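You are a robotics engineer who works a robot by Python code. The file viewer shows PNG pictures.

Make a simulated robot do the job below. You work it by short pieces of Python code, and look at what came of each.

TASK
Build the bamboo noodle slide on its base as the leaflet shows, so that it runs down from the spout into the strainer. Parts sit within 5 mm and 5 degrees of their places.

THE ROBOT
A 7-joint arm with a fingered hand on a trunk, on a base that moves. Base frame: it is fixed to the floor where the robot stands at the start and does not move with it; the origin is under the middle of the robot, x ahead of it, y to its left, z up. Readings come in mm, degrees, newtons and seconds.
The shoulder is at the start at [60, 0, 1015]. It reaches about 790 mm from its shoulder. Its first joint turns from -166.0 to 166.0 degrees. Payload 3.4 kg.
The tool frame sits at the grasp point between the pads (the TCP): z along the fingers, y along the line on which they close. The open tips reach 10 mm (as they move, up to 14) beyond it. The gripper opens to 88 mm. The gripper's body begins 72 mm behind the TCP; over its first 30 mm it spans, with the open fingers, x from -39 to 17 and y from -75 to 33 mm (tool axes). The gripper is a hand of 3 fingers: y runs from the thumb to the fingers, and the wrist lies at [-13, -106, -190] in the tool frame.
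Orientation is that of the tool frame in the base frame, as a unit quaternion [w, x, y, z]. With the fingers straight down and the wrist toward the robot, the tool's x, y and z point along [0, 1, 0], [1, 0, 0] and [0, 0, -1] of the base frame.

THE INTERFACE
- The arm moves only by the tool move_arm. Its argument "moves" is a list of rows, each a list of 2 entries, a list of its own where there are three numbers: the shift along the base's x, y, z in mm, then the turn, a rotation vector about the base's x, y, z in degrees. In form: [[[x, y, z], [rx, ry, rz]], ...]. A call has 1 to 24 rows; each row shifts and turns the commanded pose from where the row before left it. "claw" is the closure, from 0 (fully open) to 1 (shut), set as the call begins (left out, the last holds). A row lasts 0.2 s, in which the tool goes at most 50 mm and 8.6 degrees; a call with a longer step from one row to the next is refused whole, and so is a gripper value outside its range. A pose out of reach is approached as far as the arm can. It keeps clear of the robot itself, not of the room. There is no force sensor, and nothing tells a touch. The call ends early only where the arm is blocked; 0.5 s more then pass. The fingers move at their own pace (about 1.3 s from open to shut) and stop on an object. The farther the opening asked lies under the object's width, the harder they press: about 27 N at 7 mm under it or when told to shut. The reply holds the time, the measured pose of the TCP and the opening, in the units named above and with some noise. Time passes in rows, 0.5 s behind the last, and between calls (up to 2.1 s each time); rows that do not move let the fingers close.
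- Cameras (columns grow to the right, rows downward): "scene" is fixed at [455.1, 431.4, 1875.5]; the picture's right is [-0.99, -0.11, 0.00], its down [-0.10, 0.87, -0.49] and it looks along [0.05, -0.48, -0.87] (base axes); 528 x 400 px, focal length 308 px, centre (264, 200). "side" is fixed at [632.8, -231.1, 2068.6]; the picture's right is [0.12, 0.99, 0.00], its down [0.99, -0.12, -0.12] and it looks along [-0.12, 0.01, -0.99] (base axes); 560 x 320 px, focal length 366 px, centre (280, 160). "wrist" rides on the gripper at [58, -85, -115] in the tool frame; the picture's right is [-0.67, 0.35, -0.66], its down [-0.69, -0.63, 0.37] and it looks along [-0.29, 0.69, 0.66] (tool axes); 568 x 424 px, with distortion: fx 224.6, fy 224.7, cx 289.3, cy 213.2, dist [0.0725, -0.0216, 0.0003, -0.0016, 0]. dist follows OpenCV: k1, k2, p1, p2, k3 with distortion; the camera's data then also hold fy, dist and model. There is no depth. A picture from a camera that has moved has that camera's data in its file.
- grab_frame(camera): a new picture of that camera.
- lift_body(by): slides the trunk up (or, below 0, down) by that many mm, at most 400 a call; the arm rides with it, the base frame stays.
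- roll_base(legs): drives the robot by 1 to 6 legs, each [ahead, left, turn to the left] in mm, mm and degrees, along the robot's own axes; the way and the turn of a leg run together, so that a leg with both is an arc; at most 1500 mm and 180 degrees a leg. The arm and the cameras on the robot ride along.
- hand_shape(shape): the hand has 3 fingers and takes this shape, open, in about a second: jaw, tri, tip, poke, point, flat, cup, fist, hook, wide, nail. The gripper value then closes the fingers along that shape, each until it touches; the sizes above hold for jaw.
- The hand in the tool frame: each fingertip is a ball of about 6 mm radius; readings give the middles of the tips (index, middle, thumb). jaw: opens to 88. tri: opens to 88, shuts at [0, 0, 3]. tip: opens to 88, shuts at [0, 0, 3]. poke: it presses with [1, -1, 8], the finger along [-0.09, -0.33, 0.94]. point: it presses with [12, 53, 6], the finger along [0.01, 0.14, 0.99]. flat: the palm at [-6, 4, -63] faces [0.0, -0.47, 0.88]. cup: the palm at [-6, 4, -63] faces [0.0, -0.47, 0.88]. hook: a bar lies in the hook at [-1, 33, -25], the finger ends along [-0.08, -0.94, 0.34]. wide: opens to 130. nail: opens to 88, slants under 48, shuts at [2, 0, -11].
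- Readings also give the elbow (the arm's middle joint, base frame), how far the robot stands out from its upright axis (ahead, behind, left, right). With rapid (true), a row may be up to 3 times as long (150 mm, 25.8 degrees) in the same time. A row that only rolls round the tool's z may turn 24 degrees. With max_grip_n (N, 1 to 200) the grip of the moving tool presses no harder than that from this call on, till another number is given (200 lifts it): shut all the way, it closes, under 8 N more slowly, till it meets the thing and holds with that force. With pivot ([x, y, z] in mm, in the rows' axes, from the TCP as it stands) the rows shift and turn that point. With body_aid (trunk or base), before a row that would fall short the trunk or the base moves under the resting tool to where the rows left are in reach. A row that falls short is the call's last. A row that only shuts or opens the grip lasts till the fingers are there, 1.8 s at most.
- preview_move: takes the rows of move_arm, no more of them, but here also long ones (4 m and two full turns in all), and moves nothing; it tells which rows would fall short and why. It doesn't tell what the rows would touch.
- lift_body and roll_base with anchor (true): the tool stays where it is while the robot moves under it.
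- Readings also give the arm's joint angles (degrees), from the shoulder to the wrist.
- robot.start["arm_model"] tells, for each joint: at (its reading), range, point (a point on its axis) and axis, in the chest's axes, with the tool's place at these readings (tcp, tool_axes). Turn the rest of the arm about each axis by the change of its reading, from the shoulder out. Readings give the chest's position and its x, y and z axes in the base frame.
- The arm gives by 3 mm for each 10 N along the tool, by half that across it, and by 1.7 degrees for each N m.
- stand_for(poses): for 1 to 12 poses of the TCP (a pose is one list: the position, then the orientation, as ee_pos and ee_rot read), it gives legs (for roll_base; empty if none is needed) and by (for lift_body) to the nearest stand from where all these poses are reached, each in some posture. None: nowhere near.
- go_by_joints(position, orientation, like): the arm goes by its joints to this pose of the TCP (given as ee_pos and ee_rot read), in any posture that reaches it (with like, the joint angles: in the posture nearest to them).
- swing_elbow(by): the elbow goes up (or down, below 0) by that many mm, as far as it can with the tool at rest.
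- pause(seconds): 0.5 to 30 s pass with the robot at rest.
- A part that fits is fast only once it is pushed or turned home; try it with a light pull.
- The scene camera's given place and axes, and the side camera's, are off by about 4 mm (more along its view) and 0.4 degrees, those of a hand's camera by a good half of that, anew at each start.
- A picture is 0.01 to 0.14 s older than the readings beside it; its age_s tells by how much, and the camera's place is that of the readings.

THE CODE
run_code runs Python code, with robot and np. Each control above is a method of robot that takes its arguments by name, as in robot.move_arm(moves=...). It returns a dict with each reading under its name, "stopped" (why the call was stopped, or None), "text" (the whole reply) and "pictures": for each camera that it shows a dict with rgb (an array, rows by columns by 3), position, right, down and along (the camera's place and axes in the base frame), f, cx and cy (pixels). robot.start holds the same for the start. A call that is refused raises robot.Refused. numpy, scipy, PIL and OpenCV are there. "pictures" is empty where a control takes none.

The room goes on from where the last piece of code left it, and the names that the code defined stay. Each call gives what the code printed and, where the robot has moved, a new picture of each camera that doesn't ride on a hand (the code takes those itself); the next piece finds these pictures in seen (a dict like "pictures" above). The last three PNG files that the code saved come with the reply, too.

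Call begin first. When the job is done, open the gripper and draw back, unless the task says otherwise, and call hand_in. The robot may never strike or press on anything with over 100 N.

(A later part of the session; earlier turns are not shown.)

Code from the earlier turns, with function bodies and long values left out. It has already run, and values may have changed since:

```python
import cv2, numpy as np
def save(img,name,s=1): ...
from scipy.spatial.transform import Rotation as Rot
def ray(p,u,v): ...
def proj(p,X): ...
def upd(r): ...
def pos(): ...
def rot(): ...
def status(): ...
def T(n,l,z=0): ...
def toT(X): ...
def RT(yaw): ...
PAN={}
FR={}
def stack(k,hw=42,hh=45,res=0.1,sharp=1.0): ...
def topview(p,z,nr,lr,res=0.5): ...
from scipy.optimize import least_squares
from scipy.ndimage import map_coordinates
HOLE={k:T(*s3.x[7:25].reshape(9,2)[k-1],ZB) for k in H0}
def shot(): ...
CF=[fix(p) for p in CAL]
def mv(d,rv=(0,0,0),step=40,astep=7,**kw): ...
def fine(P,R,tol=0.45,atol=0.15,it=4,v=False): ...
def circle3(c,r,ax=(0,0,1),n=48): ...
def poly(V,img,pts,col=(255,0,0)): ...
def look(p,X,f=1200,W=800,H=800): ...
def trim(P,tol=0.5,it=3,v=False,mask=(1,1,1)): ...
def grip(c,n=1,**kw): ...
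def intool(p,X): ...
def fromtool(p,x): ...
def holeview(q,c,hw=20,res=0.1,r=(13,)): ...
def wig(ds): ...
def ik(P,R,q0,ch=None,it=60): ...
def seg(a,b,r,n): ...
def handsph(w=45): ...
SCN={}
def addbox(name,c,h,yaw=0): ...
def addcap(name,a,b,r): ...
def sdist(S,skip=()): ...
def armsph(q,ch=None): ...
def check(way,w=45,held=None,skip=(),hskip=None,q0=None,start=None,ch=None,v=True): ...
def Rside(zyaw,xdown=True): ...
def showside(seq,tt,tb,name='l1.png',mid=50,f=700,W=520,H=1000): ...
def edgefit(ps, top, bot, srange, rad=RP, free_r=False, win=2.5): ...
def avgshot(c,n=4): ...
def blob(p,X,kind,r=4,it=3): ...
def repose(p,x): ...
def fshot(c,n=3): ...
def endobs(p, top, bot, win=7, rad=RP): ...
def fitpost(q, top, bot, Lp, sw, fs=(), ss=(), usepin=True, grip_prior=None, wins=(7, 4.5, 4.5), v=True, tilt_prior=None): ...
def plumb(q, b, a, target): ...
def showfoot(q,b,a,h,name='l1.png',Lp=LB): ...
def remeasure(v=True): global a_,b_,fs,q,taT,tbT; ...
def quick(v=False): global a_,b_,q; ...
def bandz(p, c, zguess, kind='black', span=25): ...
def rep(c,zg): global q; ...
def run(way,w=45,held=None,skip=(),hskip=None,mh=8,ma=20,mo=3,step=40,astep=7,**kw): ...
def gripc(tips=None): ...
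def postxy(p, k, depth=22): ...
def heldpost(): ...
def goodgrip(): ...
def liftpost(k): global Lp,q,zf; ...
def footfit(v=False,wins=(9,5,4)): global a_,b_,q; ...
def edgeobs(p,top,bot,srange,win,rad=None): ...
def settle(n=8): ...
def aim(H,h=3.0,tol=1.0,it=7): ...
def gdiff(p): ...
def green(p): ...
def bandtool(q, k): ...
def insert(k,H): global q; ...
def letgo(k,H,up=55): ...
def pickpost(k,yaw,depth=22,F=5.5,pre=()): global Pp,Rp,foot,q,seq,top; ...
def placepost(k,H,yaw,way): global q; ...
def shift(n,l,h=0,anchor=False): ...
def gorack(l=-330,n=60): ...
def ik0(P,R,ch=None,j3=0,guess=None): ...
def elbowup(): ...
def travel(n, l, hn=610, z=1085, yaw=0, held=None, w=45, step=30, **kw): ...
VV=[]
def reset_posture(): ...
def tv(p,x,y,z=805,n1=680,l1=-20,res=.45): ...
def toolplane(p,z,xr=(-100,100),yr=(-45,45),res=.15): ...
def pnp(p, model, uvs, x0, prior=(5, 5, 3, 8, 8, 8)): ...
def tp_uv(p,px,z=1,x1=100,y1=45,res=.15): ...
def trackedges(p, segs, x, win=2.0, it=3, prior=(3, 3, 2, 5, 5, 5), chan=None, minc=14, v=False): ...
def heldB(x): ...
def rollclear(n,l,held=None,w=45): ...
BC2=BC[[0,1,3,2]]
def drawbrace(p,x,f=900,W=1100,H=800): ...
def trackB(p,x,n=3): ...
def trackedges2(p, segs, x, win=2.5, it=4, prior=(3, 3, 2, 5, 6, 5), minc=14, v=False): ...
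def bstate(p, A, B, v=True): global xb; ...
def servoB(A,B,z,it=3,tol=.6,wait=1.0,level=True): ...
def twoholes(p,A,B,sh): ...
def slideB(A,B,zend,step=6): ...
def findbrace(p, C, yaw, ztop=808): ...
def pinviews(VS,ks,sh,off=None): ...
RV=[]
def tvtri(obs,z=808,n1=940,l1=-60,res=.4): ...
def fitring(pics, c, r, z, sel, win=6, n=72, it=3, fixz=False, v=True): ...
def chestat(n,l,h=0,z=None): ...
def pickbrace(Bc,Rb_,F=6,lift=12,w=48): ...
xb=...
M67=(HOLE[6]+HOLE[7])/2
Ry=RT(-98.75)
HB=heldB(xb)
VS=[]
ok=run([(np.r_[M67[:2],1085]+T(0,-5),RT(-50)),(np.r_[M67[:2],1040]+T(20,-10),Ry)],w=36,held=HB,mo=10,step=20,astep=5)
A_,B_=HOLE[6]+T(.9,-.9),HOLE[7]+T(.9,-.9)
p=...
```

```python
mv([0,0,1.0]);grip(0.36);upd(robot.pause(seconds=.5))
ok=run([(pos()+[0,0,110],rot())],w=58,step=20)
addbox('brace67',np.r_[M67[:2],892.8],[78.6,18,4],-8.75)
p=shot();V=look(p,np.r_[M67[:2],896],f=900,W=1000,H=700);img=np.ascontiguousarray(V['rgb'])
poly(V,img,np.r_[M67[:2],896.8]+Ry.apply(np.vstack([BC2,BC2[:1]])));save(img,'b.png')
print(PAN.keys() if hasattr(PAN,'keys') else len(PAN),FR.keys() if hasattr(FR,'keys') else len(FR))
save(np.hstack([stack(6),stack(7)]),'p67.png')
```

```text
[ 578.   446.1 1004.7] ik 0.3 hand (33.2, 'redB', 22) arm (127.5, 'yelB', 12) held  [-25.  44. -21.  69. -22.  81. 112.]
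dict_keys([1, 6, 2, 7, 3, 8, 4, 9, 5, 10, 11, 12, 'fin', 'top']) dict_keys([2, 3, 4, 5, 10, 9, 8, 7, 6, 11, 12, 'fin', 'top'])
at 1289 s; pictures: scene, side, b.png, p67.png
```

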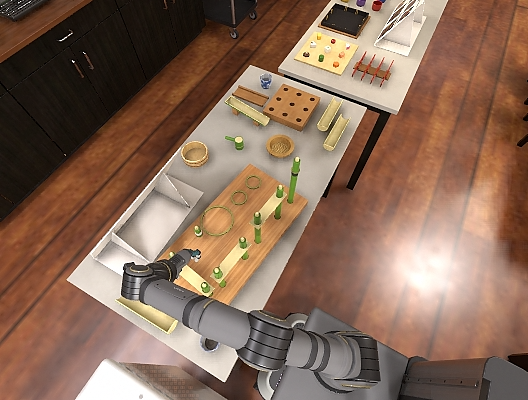

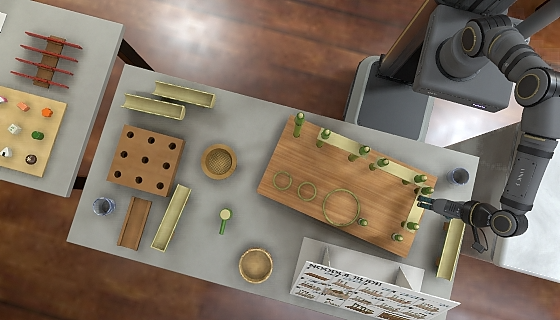

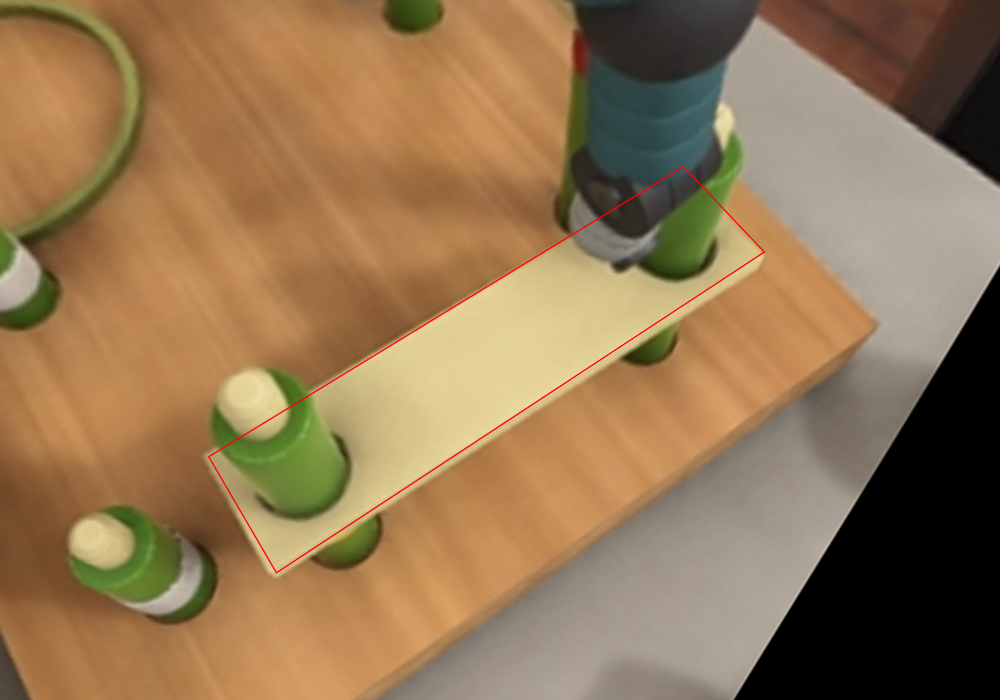

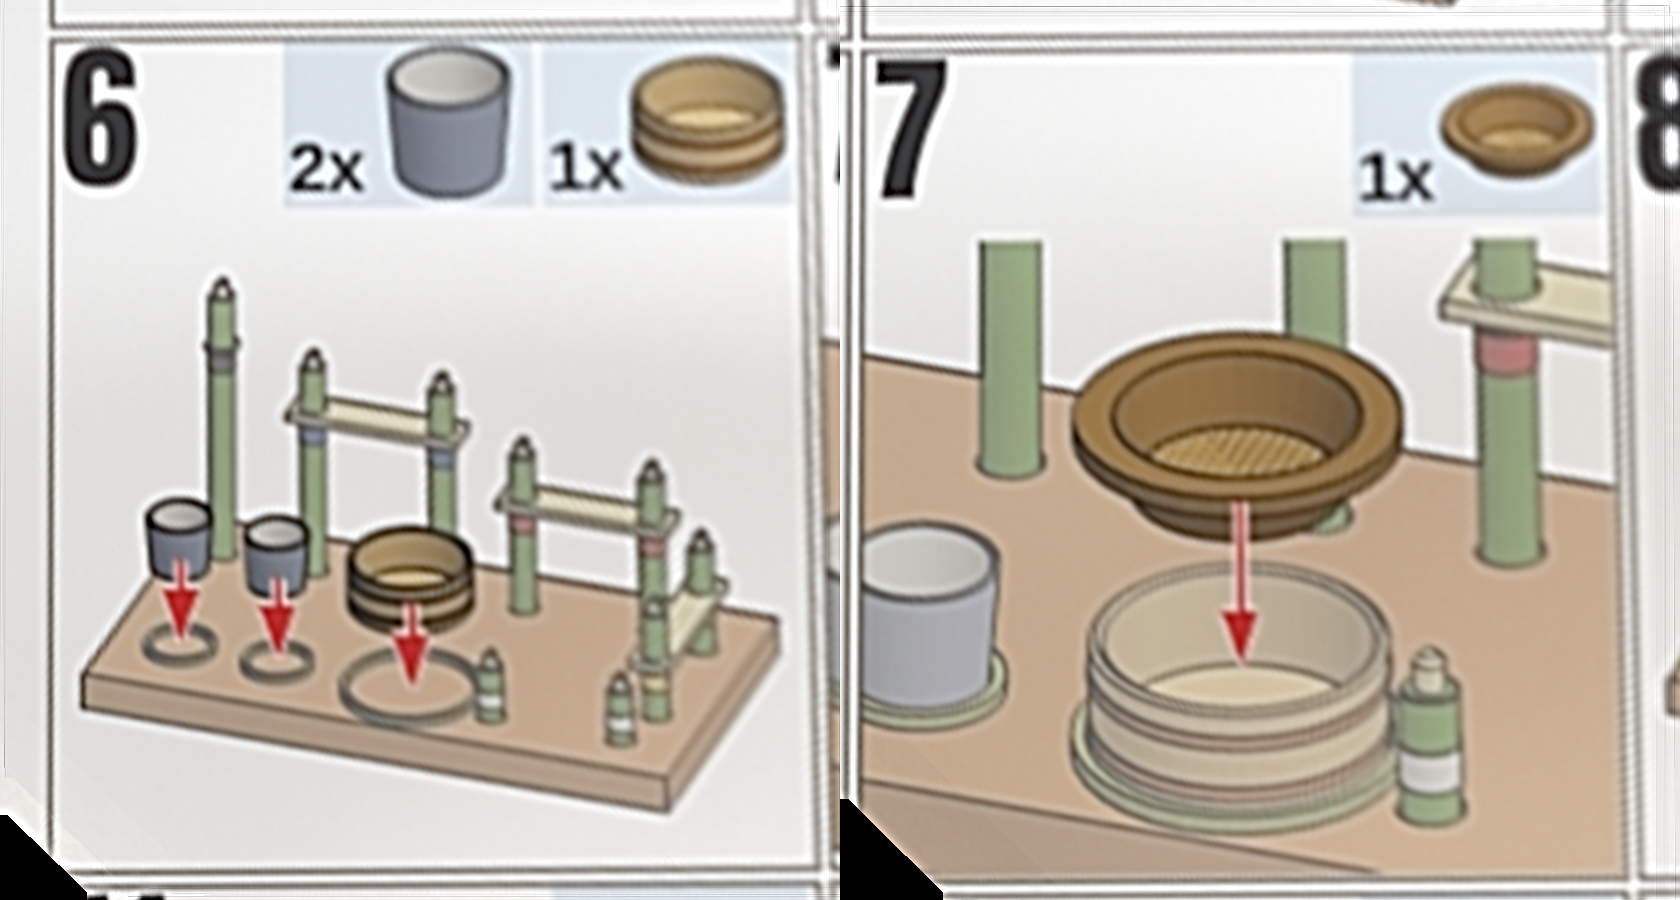

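```python
ok=run([(T(580,450,1080),RT(-50)),(T(580,500,1080),RT(0))],w=58,step=30)
print(rollclear(-80,450,None,58))
if ok and rollclear(-80,450,None,58)[0]>15: shift(-80,450)
elbowup()
CV=[]
for n_,l_,z_,yw_ in [(450,560,980,10),(400,545,930,10),(420,600,915,20)]:
    if run([(T(n_,l_,z_),RT(yw_))],w=88,step=30,claw=0):
        upd(robot.pause(seconds=.5));CV.append(shot())
save(np.hstack([look(q_,T(420,590,830),f=900,W=520,H=520)['rgb'] for q_ in CV]),'c.png')
save(np.hstack([topview(q_,850,(370,470),(540,640),res=.2) for q_ in CV]),'c2.png');status()
```

```text
[ 580.  450. 1080.] ik 0.5 hand (49.1, 'redB', 4) arm (196.5, 'redB', 12) held  [-24.  19. -17.  91. -32.  54.  73.]
[ 580.  500. 1080.] ik 0.6 hand (100.6, 'redB', 14) arm (219.8, 'redB', 12) held  [ -8.  11.  -2. 100.  -5.  32.   8.]
(90.5, 'redB', 4)
baseT [-79.2 450.   -0.8] hand [ 475.1  494.1 1080.9] [-6.8, 12.1, -1.7, 98.8, -4.3, 32.3, 7.5]
[450. 560. 980.] ik 0.3 hand (80.4, 'yelB', 4) arm (191.9, 'redB', 12) held  [-12.  18.   1. 111.  -7.  14.   8.]
[400. 545. 930.] ik 0.6 hand (69.8, 'cupL', 0) arm (187.9, 'redB', 12) held  [-15.  16.  -3. 126.  -9.   1.  10.]
[420. 600. 915.] ik 0.6 hand (59.6, 'cupL', 14) arm (181.9, 'redB', 12) held  [-11.  24.   7. 117. -11.   2.   7.]
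t 1301.0 pos [613.3, 400.6, 914.2] rot [-0.002, 0.719, 0.695, -0.003] w 81.6 j [-11.4, 24.5, 6.7, 117.0, -10.9, 2.0, 6.7] elbow [290.8, 398.0, 1325.6] base [95.2, 446.9, -22.8] trunk [-576.0, 14.0]
at 1301 s; pictures: scene, side, c.png, c2.png
```

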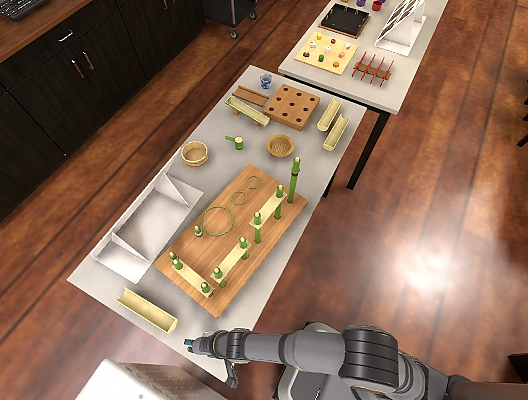

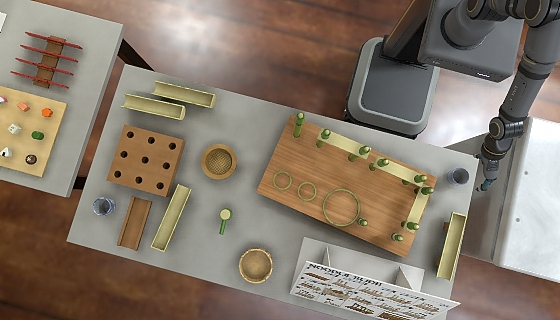

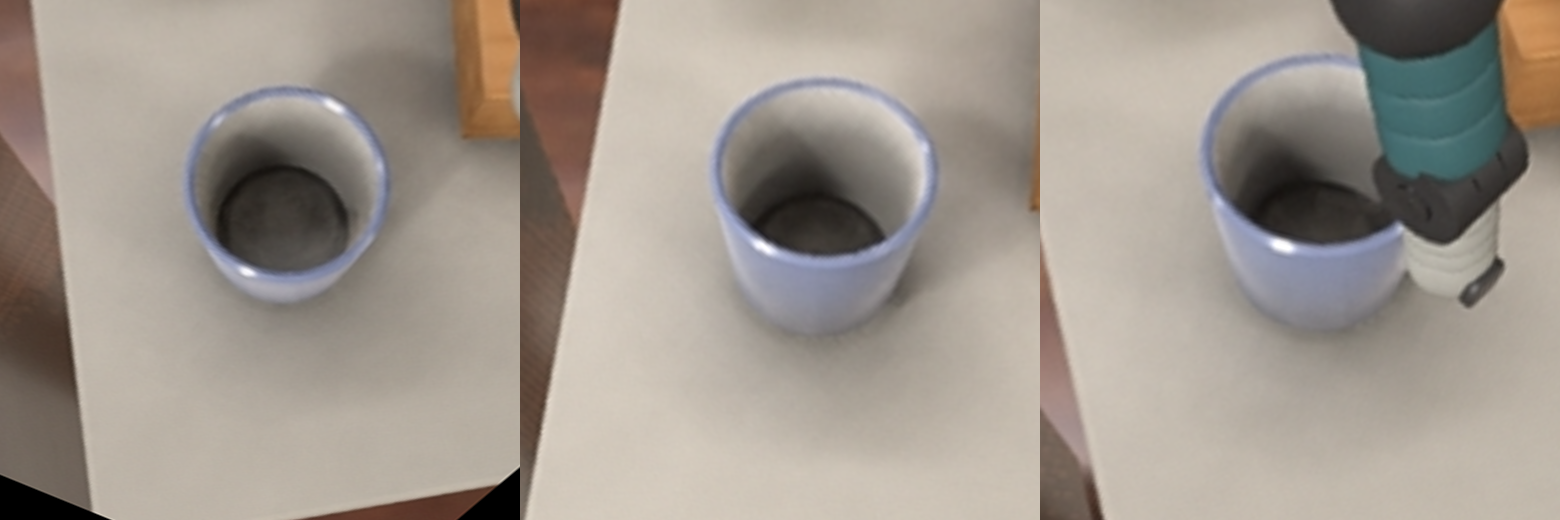

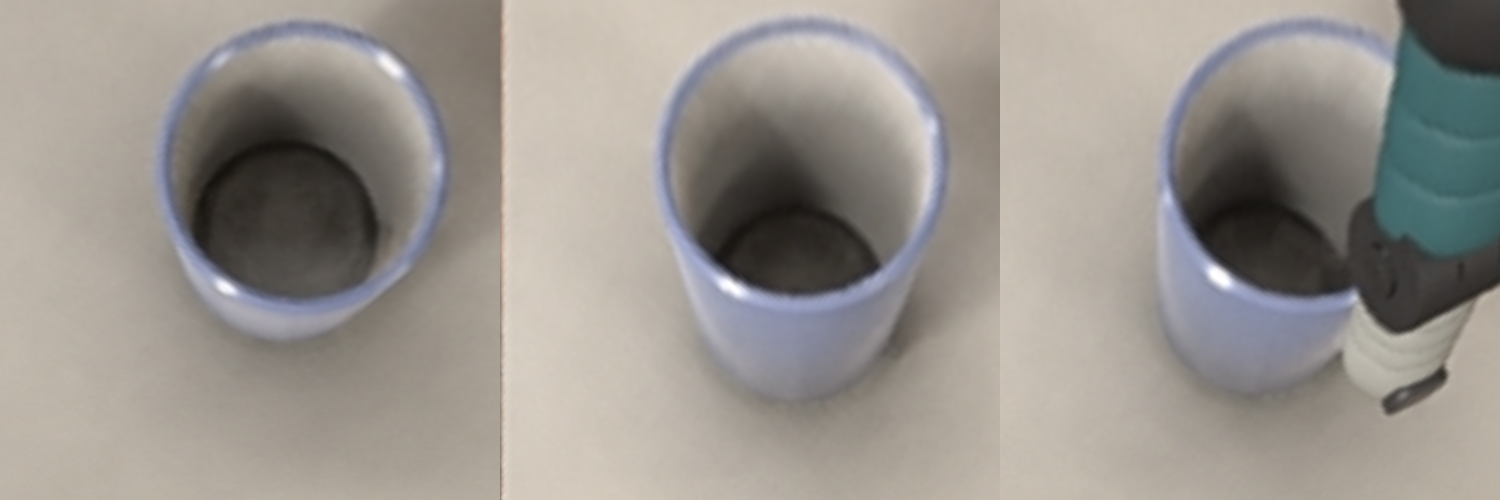

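```python
def selinner(pr,d,p,X):
    b=pr[:,2]-pr[:,0]
    lo,hi=b[:4].mean(),b[-4:].mean()
    if hi-lo<20 or pr[:,0].min()<45 or lo>5: return None
    return np.clip((hi-b)/(hi-lo),0,1)
xc=fitring(CV+list(VV[:0]),T(436.8,579.2),26.3,851,selinner,win=2.2,it=4)
ims=[]
for q_ in CV:
    V=look(q_,xc[:3]+[0,0,-20],f=1100,W=520,H=560);img=np.ascontiguousarray(V['rgb'])
    poly(V,img,circle3(xc[:3],xc[3]));poly(V,img,circle3(xc[:3],xc[3]+2.5));poly(V,img,circle3(np.r_[xc[:2],800],24),(0,255,255));ims.append(img)
save(np.hstack(ims),'c.png')
def selring(pr,d,p,X):
    g=pr[:,1]/np.maximum(pr[:,0],1)
    lo,hi=g[:4].mean(),g[-4:].mean()
    if lo<.88 or lo>1.25 or hi>.78: return None
    return np.clip((g-hi)/(lo-hi),0,1)
RG={}
for nm,c_,r_ in (('big',T(640,223),62.5),('s1',T(617,99),32),('s2',T(603,10),32)):
    RG[nm]=fitring(RV,c_,r_,839,selring,win=3,fixz=True)
print(len(CF))
```

```text
ring [435.8 579.8 851.6] r 25.75 178 med err 0.05
ring [639.6 223.4 839. ] r 62.4 104 med err 0.13
ring [616.7  99.5 839. ] r 31.92 131 med err 0.07
ring [602.8  10.4 839.1] r 31.79 146 med err 0.13
20
at 1301 s; pictures: c.png
```

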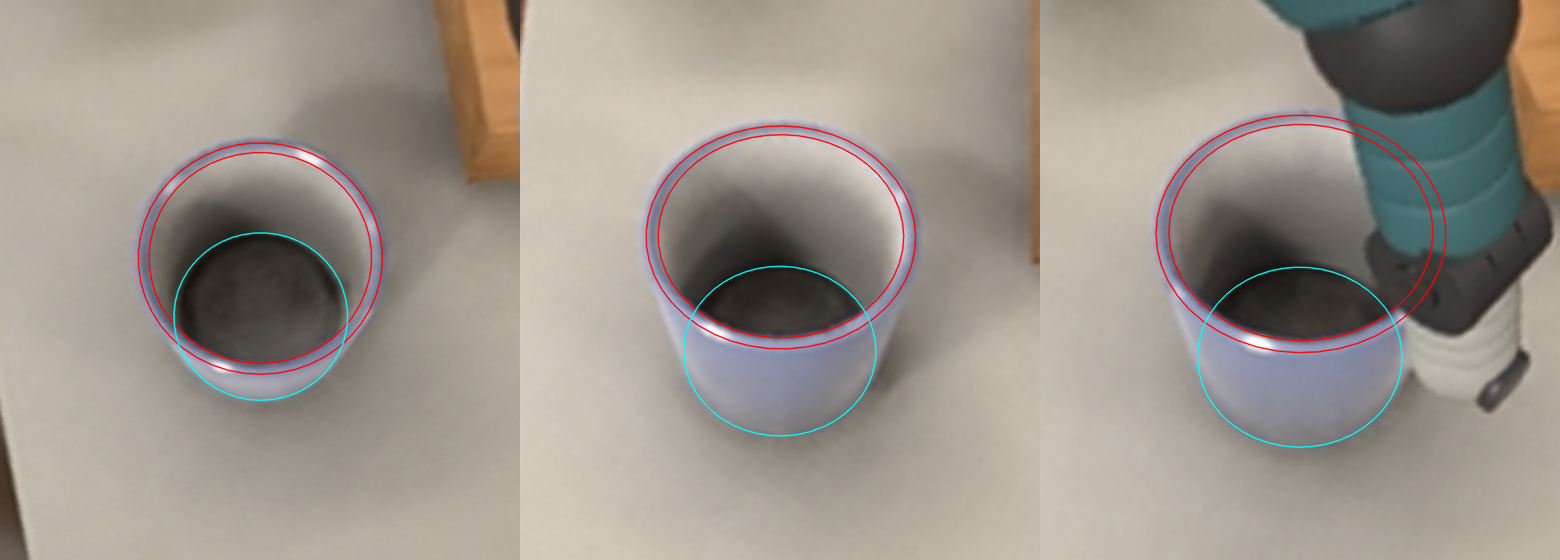

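```python
CUP=np.r_[xc[:2],0]
addcap('cupL',CUP+[0,0,810],CUP+[0,0,828],29)
for yw in (45,60):
    Rc=RT(yw);Pc=CUP+[0,0,838]-Rc.apply([-1,-.5,0])
    check([(pos()+[0,0,30],Rc),(Pc+[0,0,50],Rc),(Pc,Rc)],w=82,skip=('cupL',))
```

```text
[418.6 601.2 944.2] ik 0.1 hand (107.9, 'table', 0) arm (160.3, 'redB', 12) held  [ 35.  35.  54. 112. -18.  16. -24.]
[435.4 580.9 888. ] ik 0.0 hand (75.2, 'board', 14) arm (108.1, 'redB', 12) held  [ 32.  44.  47. 109. -22.  11. -27.]
[435.4 580.9 838. ] ik 0.6 hand (27.0, 'table', 0) arm (91.2, 'redB', 12) held  [ 27.  51.  40. 107. -24.   5. -27.]
[418.6 601.2 944.2] ik 0.1 hand (106.2, 'table', 0) arm (139.1, 'redB', 12) held  [ 42.  46.  63. 106. -22.  26. -39.]
[435.2 580.7 888. ] ik 0.0 hand (65.9, 'board', 14) arm (84.3, 'redB', 12) held  [ 39.  55.  57. 102. -26.  23. -43.]
[435.2 580.7 838. ] ik 0.6 hand (27.0, 'table', 0) arm (64.3, 'redB', 12) held  [ 36.  61.  52. 101. -29.  18. -44.]
at 1301 s; pictures: none, as the robot has not moved
```

```python
Rc=RT(50);Pc=CUP+[0,0,838]-Rc.apply([-1,-.5,0])
ok=run([(pos()+[0,0,60],rot()),(Pc+[0,0,130],Rc)],w=82);elbowup();elbowup()
ok=ok and run([(Pc+[0,0,45],Rc)],w=82,step=20)
p=fine(Pc+[0,0,45],Rc,it=2);status()
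xc2=fitring([p],CUP,25.75,851.6,selinner,win=2.2,it=4,fixz=True)
print(intool(p,xc2[:3]),p['tips'].tolist())
check([(Pc,Rc)],w=82,skip=('cupL',));save(p['rgb'],'w.png',2)
```

```text
[418.6 601.2 974.2] ik 0.5 hand (69.4, 'cupL', 4) arm (189.9, 'redB', 12) held  [ -4.  16.  14. 116.  -8.  12.   4.]
[435.3 580.8 968. ] ik 0.0 hand (108.1, 'cupL', 0) arm (151.1, 'redB', 12) held  [ 35.  33.  51. 106.   1.  24. -48.]
elbow [19.3, 26.7, 30.6, 105.2, 28.3, 27.3, -67.8]
elbow [-2.8, 23.7, 4.4, 105.2, 47.8, 32.5, -81.2]
[435.3 580.8 883. ] ik 0.5 hand (33.5, 'cupL', 14) arm (97.6, 'redB', 12) held  [  3.  36.  12. 106.  59.  22. -99.]
t 1312.2 pos [622.0, 375.3, 882.1] rot [0.0, 0.518, 0.855, -0.002] w 81.6 j [4.0, 36.0, 12.8, 106.3, 58.5, 21.1, -98.1] elbow [315.5, 346.0, 1293.1] base [95.2, 446.9, -22.8] trunk [-576.0, 14.0]
ring [434.9 579.4 851.6] r 25.86 63 med err 0.04
[-0.2 -1.  30.6] [[5.5, 49.2, 1.6], [-8.9, 50.1, 3.0], [-0.5, -50.5, 1.3]]
[435.3 580.8 838. ] ik 0.0 hand (27.0, 'table', 0) arm (81.8, 'redB', 12) held  [   9.   44.   19.  105.   64.   16. -109.]
at 1312 s; pictures: scene, side, w.png
```

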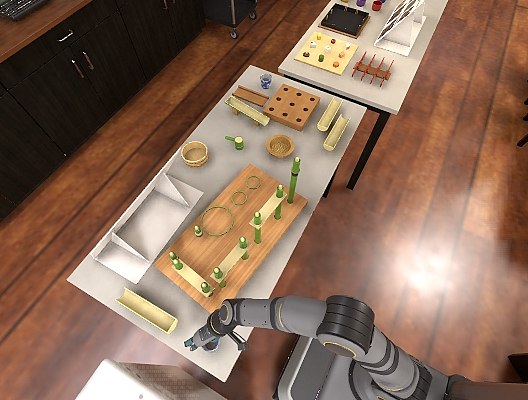

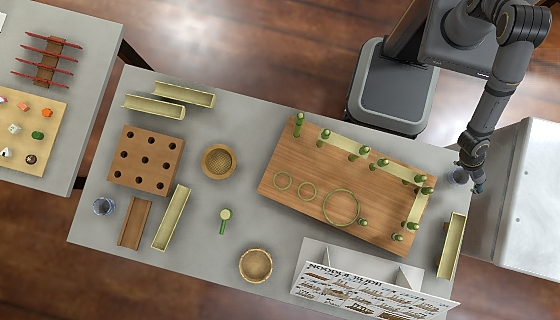

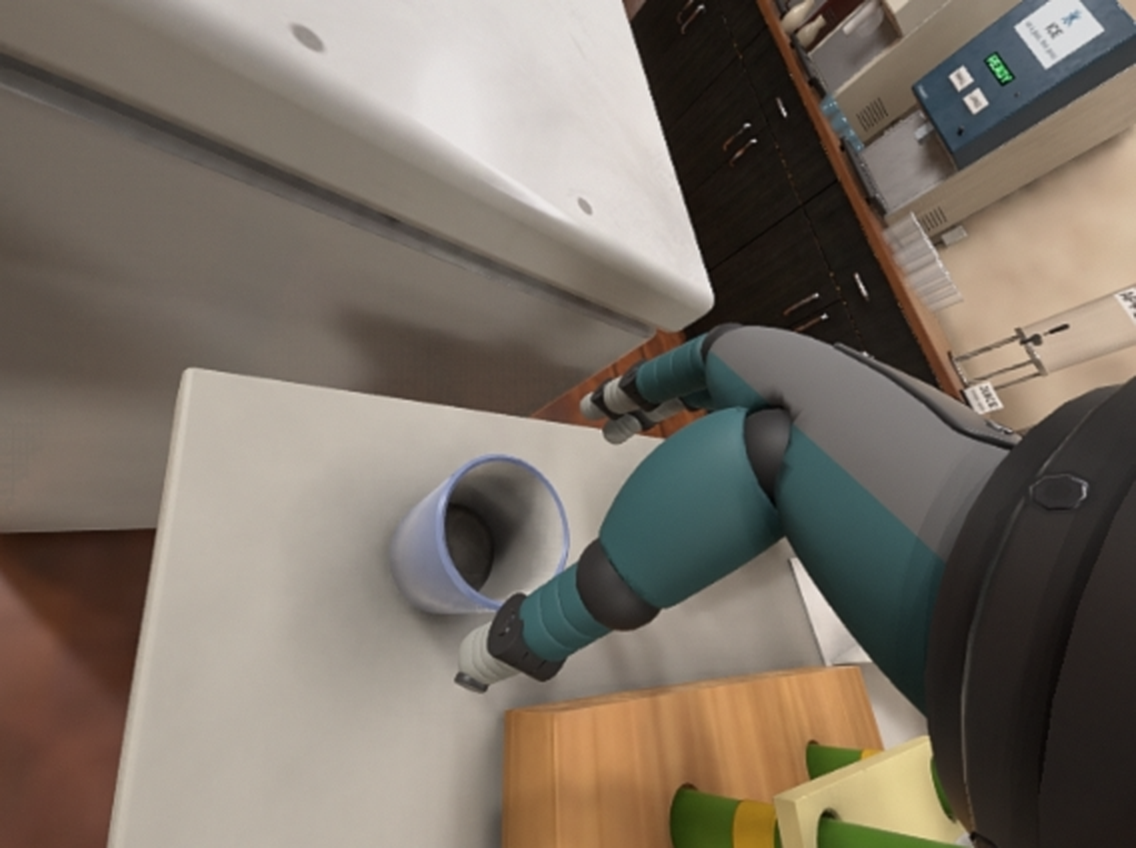

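```python
CUP=np.r_[xc2[:2],0];Pc=CUP+[0,0,838]-Rc.apply([-1,-.5,0])
mv([0,0,-35],step=12);trim(Pc+[0,0,9],it=1);p=trim(Pc,it=2);print(toT(p['P']-Pc))
grip(1.0,max_grip_n=7);upd(robot.pause(seconds=1));q=shot();print(q['w'],q['tips'].tolist(),gripc())
def trackring(p,x,r,sel,win=2.2,n=90,it=4,prior=(4,4,3,5,5)):
    # x: centre (tool frame) and tilt about tool x,y (deg) of a circle of radius r
    x0=np.array(x,float);x=x0.copy();im=p['rgb'].astype(float)
    for k in range(it):
        Rr=Rot.from_rotvec([x[3],x[4],0],degrees=True);O=[]
        for t in np.linspace(0,2*np.pi,n,endpoint=False):
            d=np.array([np.cos(t),np.sin(t),0]);ts=np.linspace(-1,1,41)*win*(1 if k<2 else .7)
            X=fromtool(p,x[:3]+Rr.apply((r+ts)[:,None]*d));uv=proj(p,X)
            if uv.min()<2 or uv[:,0].max()>565 or uv[:,1].max()>421: continue
            pr=np.stack([map_coordinates(im[...,ch],[uv[:,1],uv[:,0]],order=1) for ch in range(3)],1)
            s=sel(pr,d,p,X[20])
            if s is None or s[:4].mean()<.8 or s[-4:].mean()>.2: continue
            j=np.clip(s,0,1).sum()-.5;O.append([np.interp(j,np.arange(41),uv[:,0]),np.interp(j,np.arange(41),uv[:,1])])
        if len(O)<8: return x,len(O),9
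        rays=[ray(p,*uv) for uv in O];o=intool(p,rays[0][0]);dd=p['Rt'].inv().apply([b for a,b in rays])
        def rs(x):
            nn=Rot.from_rotvec([x[3],x[4],0],degrees=True).apply([0,0,1]);X=o+dd*(((x[:3]-o)@nn)/(dd@nn))[:,None]
            return np.r_[(np.linalg.norm(X-x[:3],axis=1)-r)/.15/max(1,np.sqrt(len(O)/20)),(x-x0)/np.array(prior)]
        s=least_squares(rs,x,loss='soft_l1');x=s.x
    return x,len(O),round(float(np.median(np.abs(s.fun[:-5]))*.15*max(1,np.sqrt(len(O)/20))),2)
def drawcup(p,x,circ=((25.8,0),(24,51.6)),f=900,W=800,H=700):
    Rr=Rot.from_rotvec([x[3],x[4],0],degrees=True);V=look(p,fromtool(p,x[:3]+[0,0,circ[-1][1]/2]),f=f,W=W,H=H);img=np.ascontiguousarray(V['rgb'])
    for r,z in circ: poly(V,img,fromtool(p,x[:3]+Rr.apply(circle3([0,0,z],r))))
    return img
xu=np.r_[intool(q,xc2[:3]),0,0];xu,n,e=trackring(q,xu,25.8,selinner,win=3);print(xu,n,e);i1=drawcup(q,xu)
if 40<q['w']<62:
    mv([0,0,12],step=3);upd(robot.pause(seconds=1));q=shot();xu,n,e=trackring(q,xu,25.8,selinner);print(xu,n,e,q['w'])
save(np.hstack([i1,drawcup(q,xu)]),'c.png')
```

```text
[ 0.2 -1.  -0.6]
48.7 [[4.8, 30.2, 3.1], [-7.8, 30.3, 3.3], [-0.1, -31.9, 1.7]] (array([-1.7, -0.5]), np.float64(31.41611597656579))
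[ -1.3   0.9 -13.7  -0.4   0.1] 36 0.04
[ -1.4   0.8 -13.8  -0.5   1.1] 38 0.04 49.2
at 1324 s; pictures: scene, side, c.png
```

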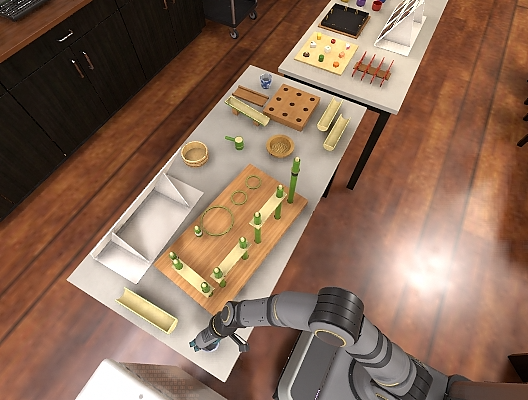

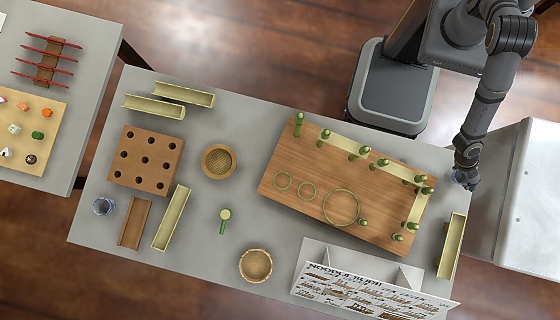

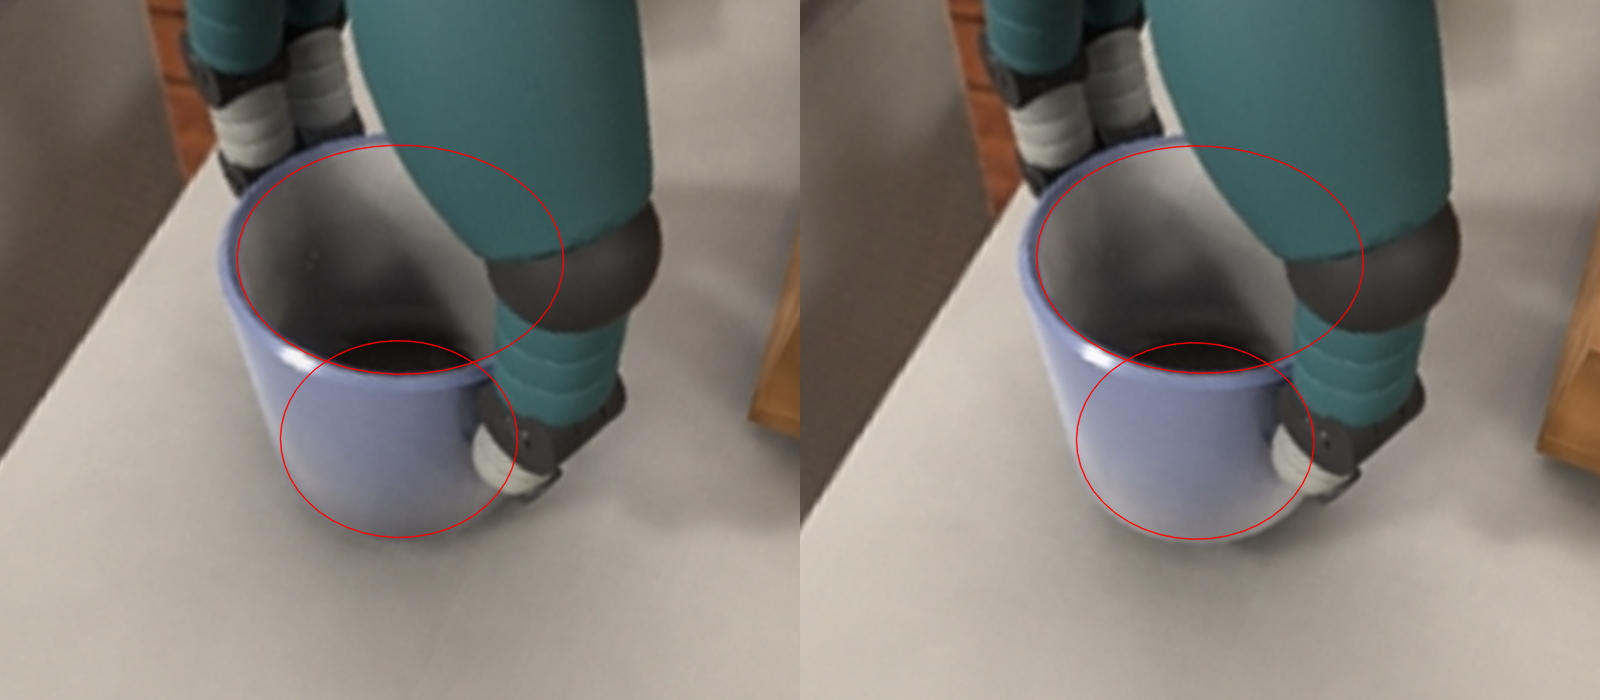

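```python
del SCN['cupL']
def clearat(P,R,n,l,w=60,skip=(),j3=0,held=None):
    ch=chestat(n,l);q_,e_=ik0(P,R,ch,j3=j3);H=handsph(w)
    h=sdist(np.c_[P+R.apply(H[:,:3]),H[:,3]],skip);a=sdist(armsph(q_,ch))
    return e_,h,a,q_
def search(P,Rs,ns,ls,w=60,skip=(),top=8,off=np.zeros(3)):
    out=[]
    for nm,R in Rs:
        for n in ns:
            for l in ls:
                e_,h,a,q_=clearat(P-R.apply(off),R,n,l,w,skip)
                if e_<.5 and q_[3]>35: out.append((min(a[0],h[0]*2.5),nm,n,l,h[:2],a[:2],q_.round().astype(int).tolist()))
    out.sort(key=lambda x:-x[0])
    for o in out[:top]: print(o)
S1=np.r_[RG['s1'][:2],0];S2=np.r_[RG['s2'][:2],0];BG=np.r_[RG['big'][:2],0]
search(S1+[0,0,874],[(y,RT(y)) for y in (-90,-70,60,75,90)],(40,90),(-300,-200,-100,200,300,400),w=70,skip=('board',),top=14)
```

```text
(58.1, 90, 90, -300, (63.0, 'table'), (58.1, 'black'), [-32, 73, 0, 38, 39, 54, -78])
(48.2, 90, 90, -200, (63.0, 'table'), (48.2, 'black'), [-22, 58, 0, 66, 46, 51, -97])
(48.0, 75, 90, -300, (63.0, 'table'), (48.0, 'black'), [-33, 64, 0, 55, 40, 39, -68])
(44.5, -90, 90, 200, (63.0, 'table'), (44.5, 'blueB'), [-1, 45, 0, 90, -47, 56, 122])
(42.2, -90, 90, 300, (63.0, 'table'), (42.2, 'blueB'), [12, 47, 0, 86, -50, 50, 113])
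(41.0, 90, 90, -100, (63.0, 'table'), (41.0, 'black'), [-11, 52, 0, 78, 47, 53, -109])
(40.4, 75, 90, -200, (63.0, 'table'), (40.4, 'black'), [-23, 52, 0, 76, 51, 38, -89])
(38.5, -90, 90, 400, (63.0, 'table'), (38.5, 'blueB'), [23, 53, 0, 76, -49, 47, 100])
(34.6, 75, 90, -100, (63.0, 'table'), (34.6, 'black'), [-12, 47, 0, 87, 54, 41, -104])
(32.8, 60, 90, -300, (41.6, 'brace23'), (32.8, 'black'), [-35, 59, 0, 64, 34, 26, -51])
(32.2, -90, 40, 200, (63.0, 'table'), (32.2, 'blueB'), [-1, 55, 0, 71, -43, 62, 115])
(29.9, -70, 90, -100, (44.8, 'blueB'), (29.9, 'blueB'), [-35, 57, 0, 68, -38, 71, 123])
(29.4, -90, 40, 300, (63.0, 'table'), (29.4, 'blueB'), [11, 57, 0, 68, -45, 57, 106])
(27.3, -70, 90, 200, (44.8, 'blueB'), (27.3, 'blueB'), [1, 39, 0, 101, -58, 41, 115])
at 1324 s; pictures: none, as the robot has not moved
```

```python
HC=np.array([[-1.4,.8,z,29] for z in (-5,10)],float)
p0=toT(pos())
ok=run([(T(p0[0],p0[1],960),rot())],w=56,held=HC,mh=2,mo=2,step=15)
ok=ok and run([(T(470,540,1070),RT(25)),(T(510,450,1170),RT(0))],w=56,held=HC,step=20,astep=5)
elbowup();q=shot();xu,n,e=trackring(q,xu,25.8,selinner);print(xu,n,e,q['w'])
if ok and q['w']>40:
    m=rollclear(60,450,HC,56);print(m)
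    if m[0]>20:
        shift(60,440);m=rollclear(90,-220,HC,56);print(m)
        if m[0]>20: shift(90,-220)
q=shot();xu,n,e=trackring(q,xu,25.8,selinner);print(xu,n,e,q['w'])
Rs1=RT(90)
way=[(T(630,-100,1130),RT(45)),(T(617,20,1060),RT(85)),(S1+[0,0,980],Rs1)]
o=check(way+[(S1+[0,0,874],Rs1)],w=70,skip=('board',))
```

```text
[433.7 581.  960. ] ik 0.5 hand (53.8, 'table', 0) arm (92.5, 'redB', 12) held (25.9, 'table', 1) [ -3.  24.   5. 106.  48.  30. -82.]
[ 470.  540. 1070.] ik 0.6 hand (116.1, 'redB', 26) arm (156.7, 'redB', 12) held (92.6, 'yelB', 1) [-14.  15. -10.  97.  26.  35. -37.]
[ 510.  450. 1170.] ik 0.5 hand (122.8, 'redB', 14) arm (240.3, 'redB', 12) held (95.9, 'redB', 1) [-16.  18. -22.  75.  11.  51.  -8.]
elbow [-14.5, 18.5, -20.3, 75.3, 10.3, 50.6, -7.3]
[ -1.5   1.  -13.5  -0.8   0.6] 36 0.02 49.0
(123.5, 'redB', 48)
baseT [ 61.7 442.5  -0.7] hand [ 651.5  438.9 1168.9] [-14.5, 18.4, -20.3, 75.3, 10.4, 50.5, -7.3]
(142.3, 'leaflet', 0)
baseT [  90.5 -228.6   -1.3] hand [ 678.7 -230.2 1168.5] [-14.5, 18.4, -20.3, 75.3, 10.4, 50.5, -7.3]
[ -1.3   1.8 -13.   -0.7  -1.3] 37 0.04 48.7
[ 630. -100. 1130.] ik 0.4 hand (180.0, 'black', 30) arm (249.3, 'black', 10) held  [-11.  15.  -5.  85.  30.  53. -52.]
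[ 617.   20. 1060.] ik 0.4 hand (119.3, 'black', 30) arm (171.7, 'black', 10) held  [-14.  35.   6.  69.  34.  64. -80.]
[616.7  99.5 980. ] ik 0.4 hand (86.0, 'black', 30) arm (95.2, 'black', 9) held  [-21.  50.   8.  60.  33.  58. -80.]
[616.7  99.5 874. ] ik 0.2 hand (63.0, 'table', 0) arm (61.0, 'black', 8) held  [-20.  61.  10.  61.  35.  48. -88.]
at 1336 s; pictures: scene, side
```

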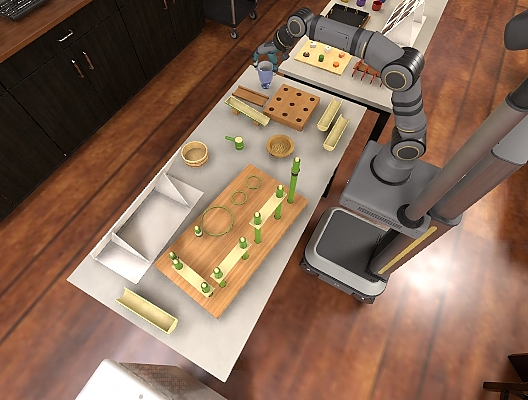

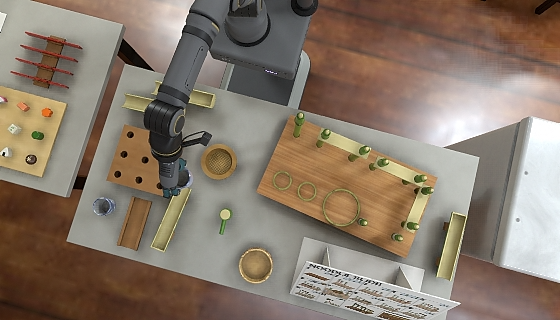

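```python
ok=run(way,w=56,held=HC,step=20,astep=5)
ok=ok and run([(S1+T(45,10,925),Rs1)],w=56,held=HC,step=15)
upd(robot.pause(seconds=1));q=shot()
r1=fitring([q],S1,31.9,839,selring,win=3,fixz=True)
xu,n,e=trackring(q,xu,25.8,selinner);print(xu,n,e,q['w']);status()
save(q['rgb'],'w.png',2)
```

```text
[ 630. -100. 1130.] ik 0.4 hand (180.0, 'black', 30) arm (249.3, 'black', 10) held (187.1, 'black', 1) [-11.  15.  -5.  85.  30.  53. -52.]
[ 617.   20. 1060.] ik 0.4 hand (119.3, 'black', 30) arm (171.7, 'black', 10) held (141.2, 'black', 0) [-14.  35.   6.  69.  34.  64. -80.]
[616.7  99.5 980. ] ik 0.4 hand (86.0, 'black', 30) arm (95.2, 'black', 9) held (105.0, 'board', 1) [-21.  50.   8.  60.  33.  58. -80.]
[661.7 109.5 925. ] ik 0.4 hand (78.0, 'board', 0) arm (56.4, 'black', 6) held (50.0, 'board', 1) [-22.  73.   8.  29.  29.  65. -76.]
ring [616.  100.6 839. ] r 32.01 72 med err 0.1
[ -1.2   1.5 -13.4  -0.5  -0.6] 33 0.05 48.7
t 1346.1 pos [654.2, -144.2, 924.7] rot [0.003, 0.194, 0.981, 0.004] w 48.7 j [-22.2, 72.7, 8.9, 29.7, 28.5, 64.5, -76.4] elbow [312.3, -268.1, 1146.9] base [-1.6, -245.8, -23.3] trunk [-575.0, 15.0]
at 1346 s; pictures: scene, side, w.png
```

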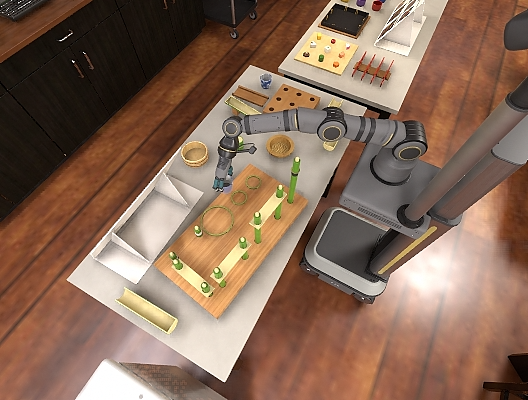

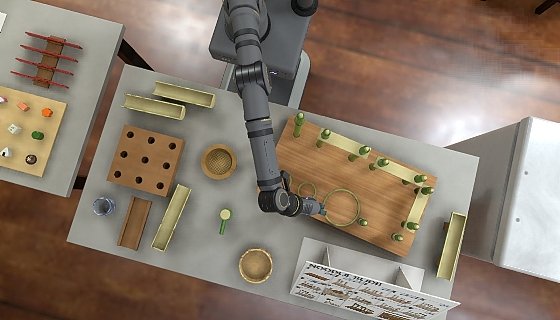

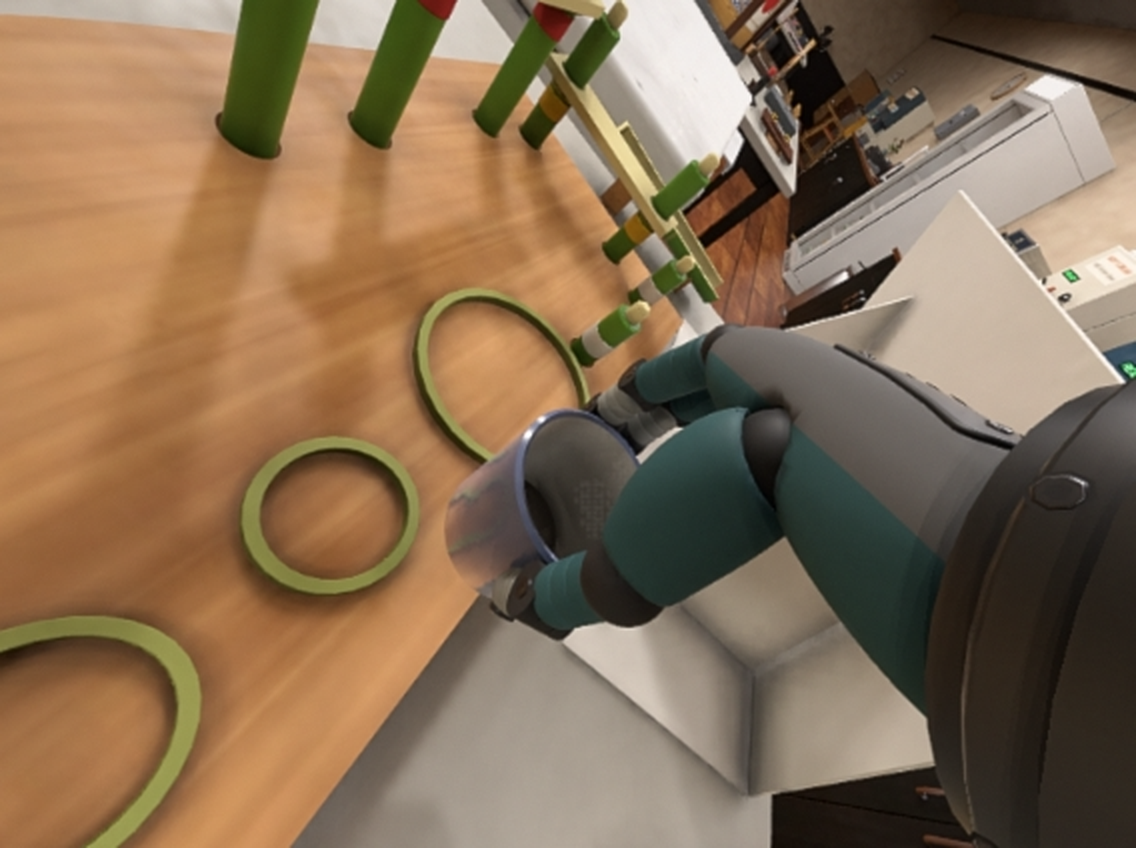

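```python
def ringstate(p,r,sel,h):
    global xu
    x,n,e=trackring(p,xu,r,sel)
    if n>=15 and e<.3: xu=x
    Rr=Rot.from_rotvec([xu[3],xu[4],0],degrees=True)
    return fromtool(p,xu[:3]+Rr.apply([0,0,h])),fromtool(p,xu[:3]),n,e
def servoR(C,zb,r,sel,h,it=3,tol=.6,wait=.6,step=8):
    for i in range(it+1):
        upd(robot.pause(seconds=wait));p=shot();b,t,n,e=ringstate(p,r,sel,h);d=np.r_[C[:2],zb]-b
        print('xu',xu,n,e,'foot',toT(b-np.r_[C[:2],0]),'top',toT(t-np.r_[C[:2],0]),p['w'],round(p['P'][2],1))
        if (np.linalg.norm(d[:2])<tol and abs(d[2])<1.5) or i==it: return p
        if mv(d*(1 if i==0 else .8),step=step)['stopped']: return shot()
S1=T(616.3,100.0,0)
p=servoR(S1,862,25.8,selinner,51.6,it=1,step=12)
p=servoR(S1,846,25.8,selinner,51.6,it=3)
img=drawcup(p,xu,f=1300,W=900,H=800);save(img,'c.png')
```

```text
xu [ -1.2   1.5 -13.4  -0.5  -0.6] 12 0.03 foot [ 46.3  13.6 886.5] top [ 45.6  12.7 938.1] 49.3 924.6
xu [ -1.2   1.5 -13.4  -0.5  -0.6] 13 0.04 foot [ -0.   -0.8 863.3] top [ -0.4  -1.5 914.9] 49.3 901.5
xu [ -1.2   1.5 -13.4  -0.5  -0.6] 13 0.02 foot [  0.   -0.8 863.3] top [ -0.4  -1.4 914.9] 50.7 901.5
xu [ -1.3   1.5 -13.4  -0.5   1.2] 36 0.04 foot [ -1.8  -0.9 844.8] top [ -0.5  -1.5 896.4] 49.6 883.1
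xu [ -1.7   1.3 -13.8  -0.2   1.3] 39 0.05 foot [  0.1  -0.7 846.6] top [  1.5  -1.1 898.1] 48.7 884.4
xu [ -1.3   0.7 -14.2  -0.2   0.6] 38 0.04 foot [  0.4  -1.3 847.1] top [  1.1  -1.8 898.7] 49.1 884.4
at 1353 s; pictures: scene, side, c.png
```

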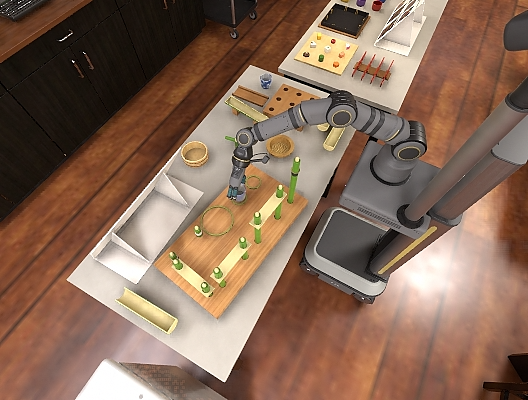

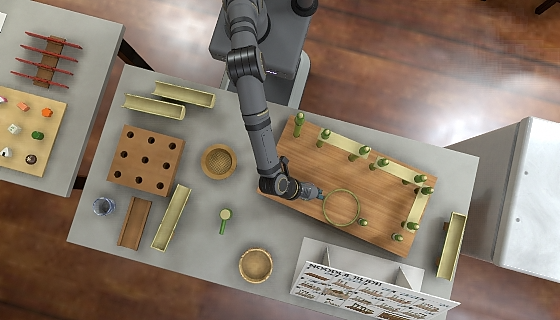

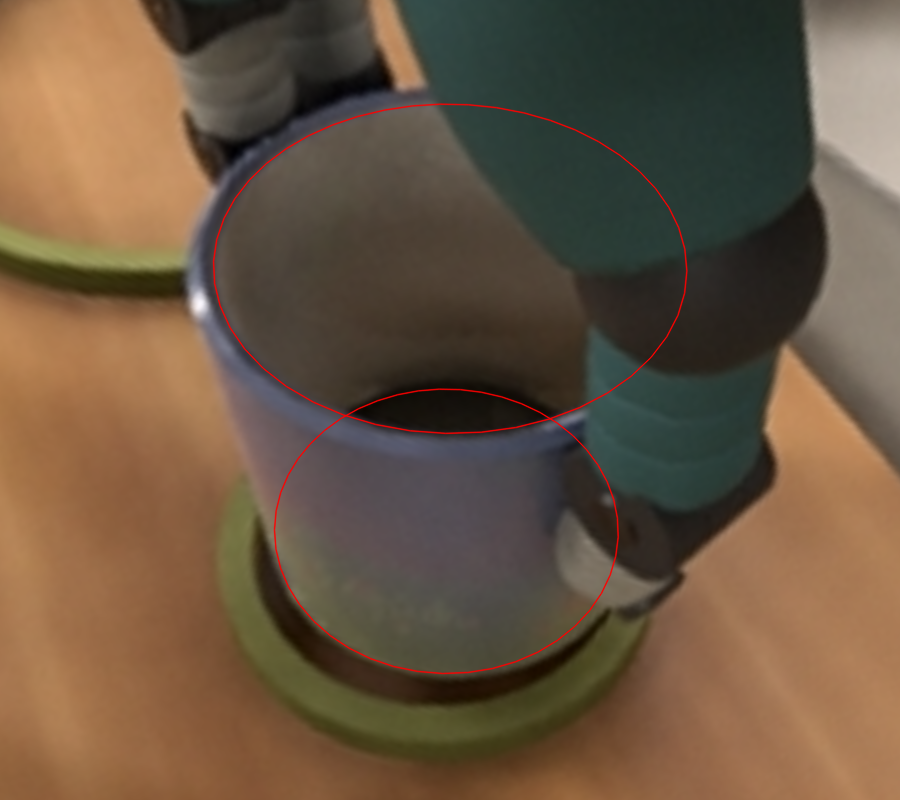

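```python
mv(T(-0.3,0.7,-5),step=2.5);p=shot();b,t,n,e=ringstate(p,25.8,selinner,51.6);print(xu,n,toT(b-S1),p['P'][2])
for i in range(6):
    dz=max(-3,min(-1.0,835.6-b[2]))
    mv([0,0,dz],step=2);p=shot();b,t,n,e=ringstate(p,25.8,selinner,51.6);print(xu,n,toT(b-S1),round(p['P'][2],1))
    if p['P'][2]<873.9 or abs(xu[3])>3 or abs(xu[4])>4: break
img=drawcup(p,xu,f=1300,W=900,H=800);save(img,'c.png')
```

```text
[ -1.5   1.6 -13.   -1.1   0. ] 41 [  0.3   1.7 839.5] 878.0501801589307
[ -1.8   2.6 -12.   -1.5   0.2] 41 [  0.6   3.  834.8] 874.4
[ -1.8   2.7 -11.9  -1.4  -0. ] 41 [  1.    3.1 834.7] 874.4
[ -1.8   2.8 -11.8  -1.5   0. ] 41 [  1.5   2.7 833.6] 873.3
at 1356 s; pictures: scene, side, c.png
```

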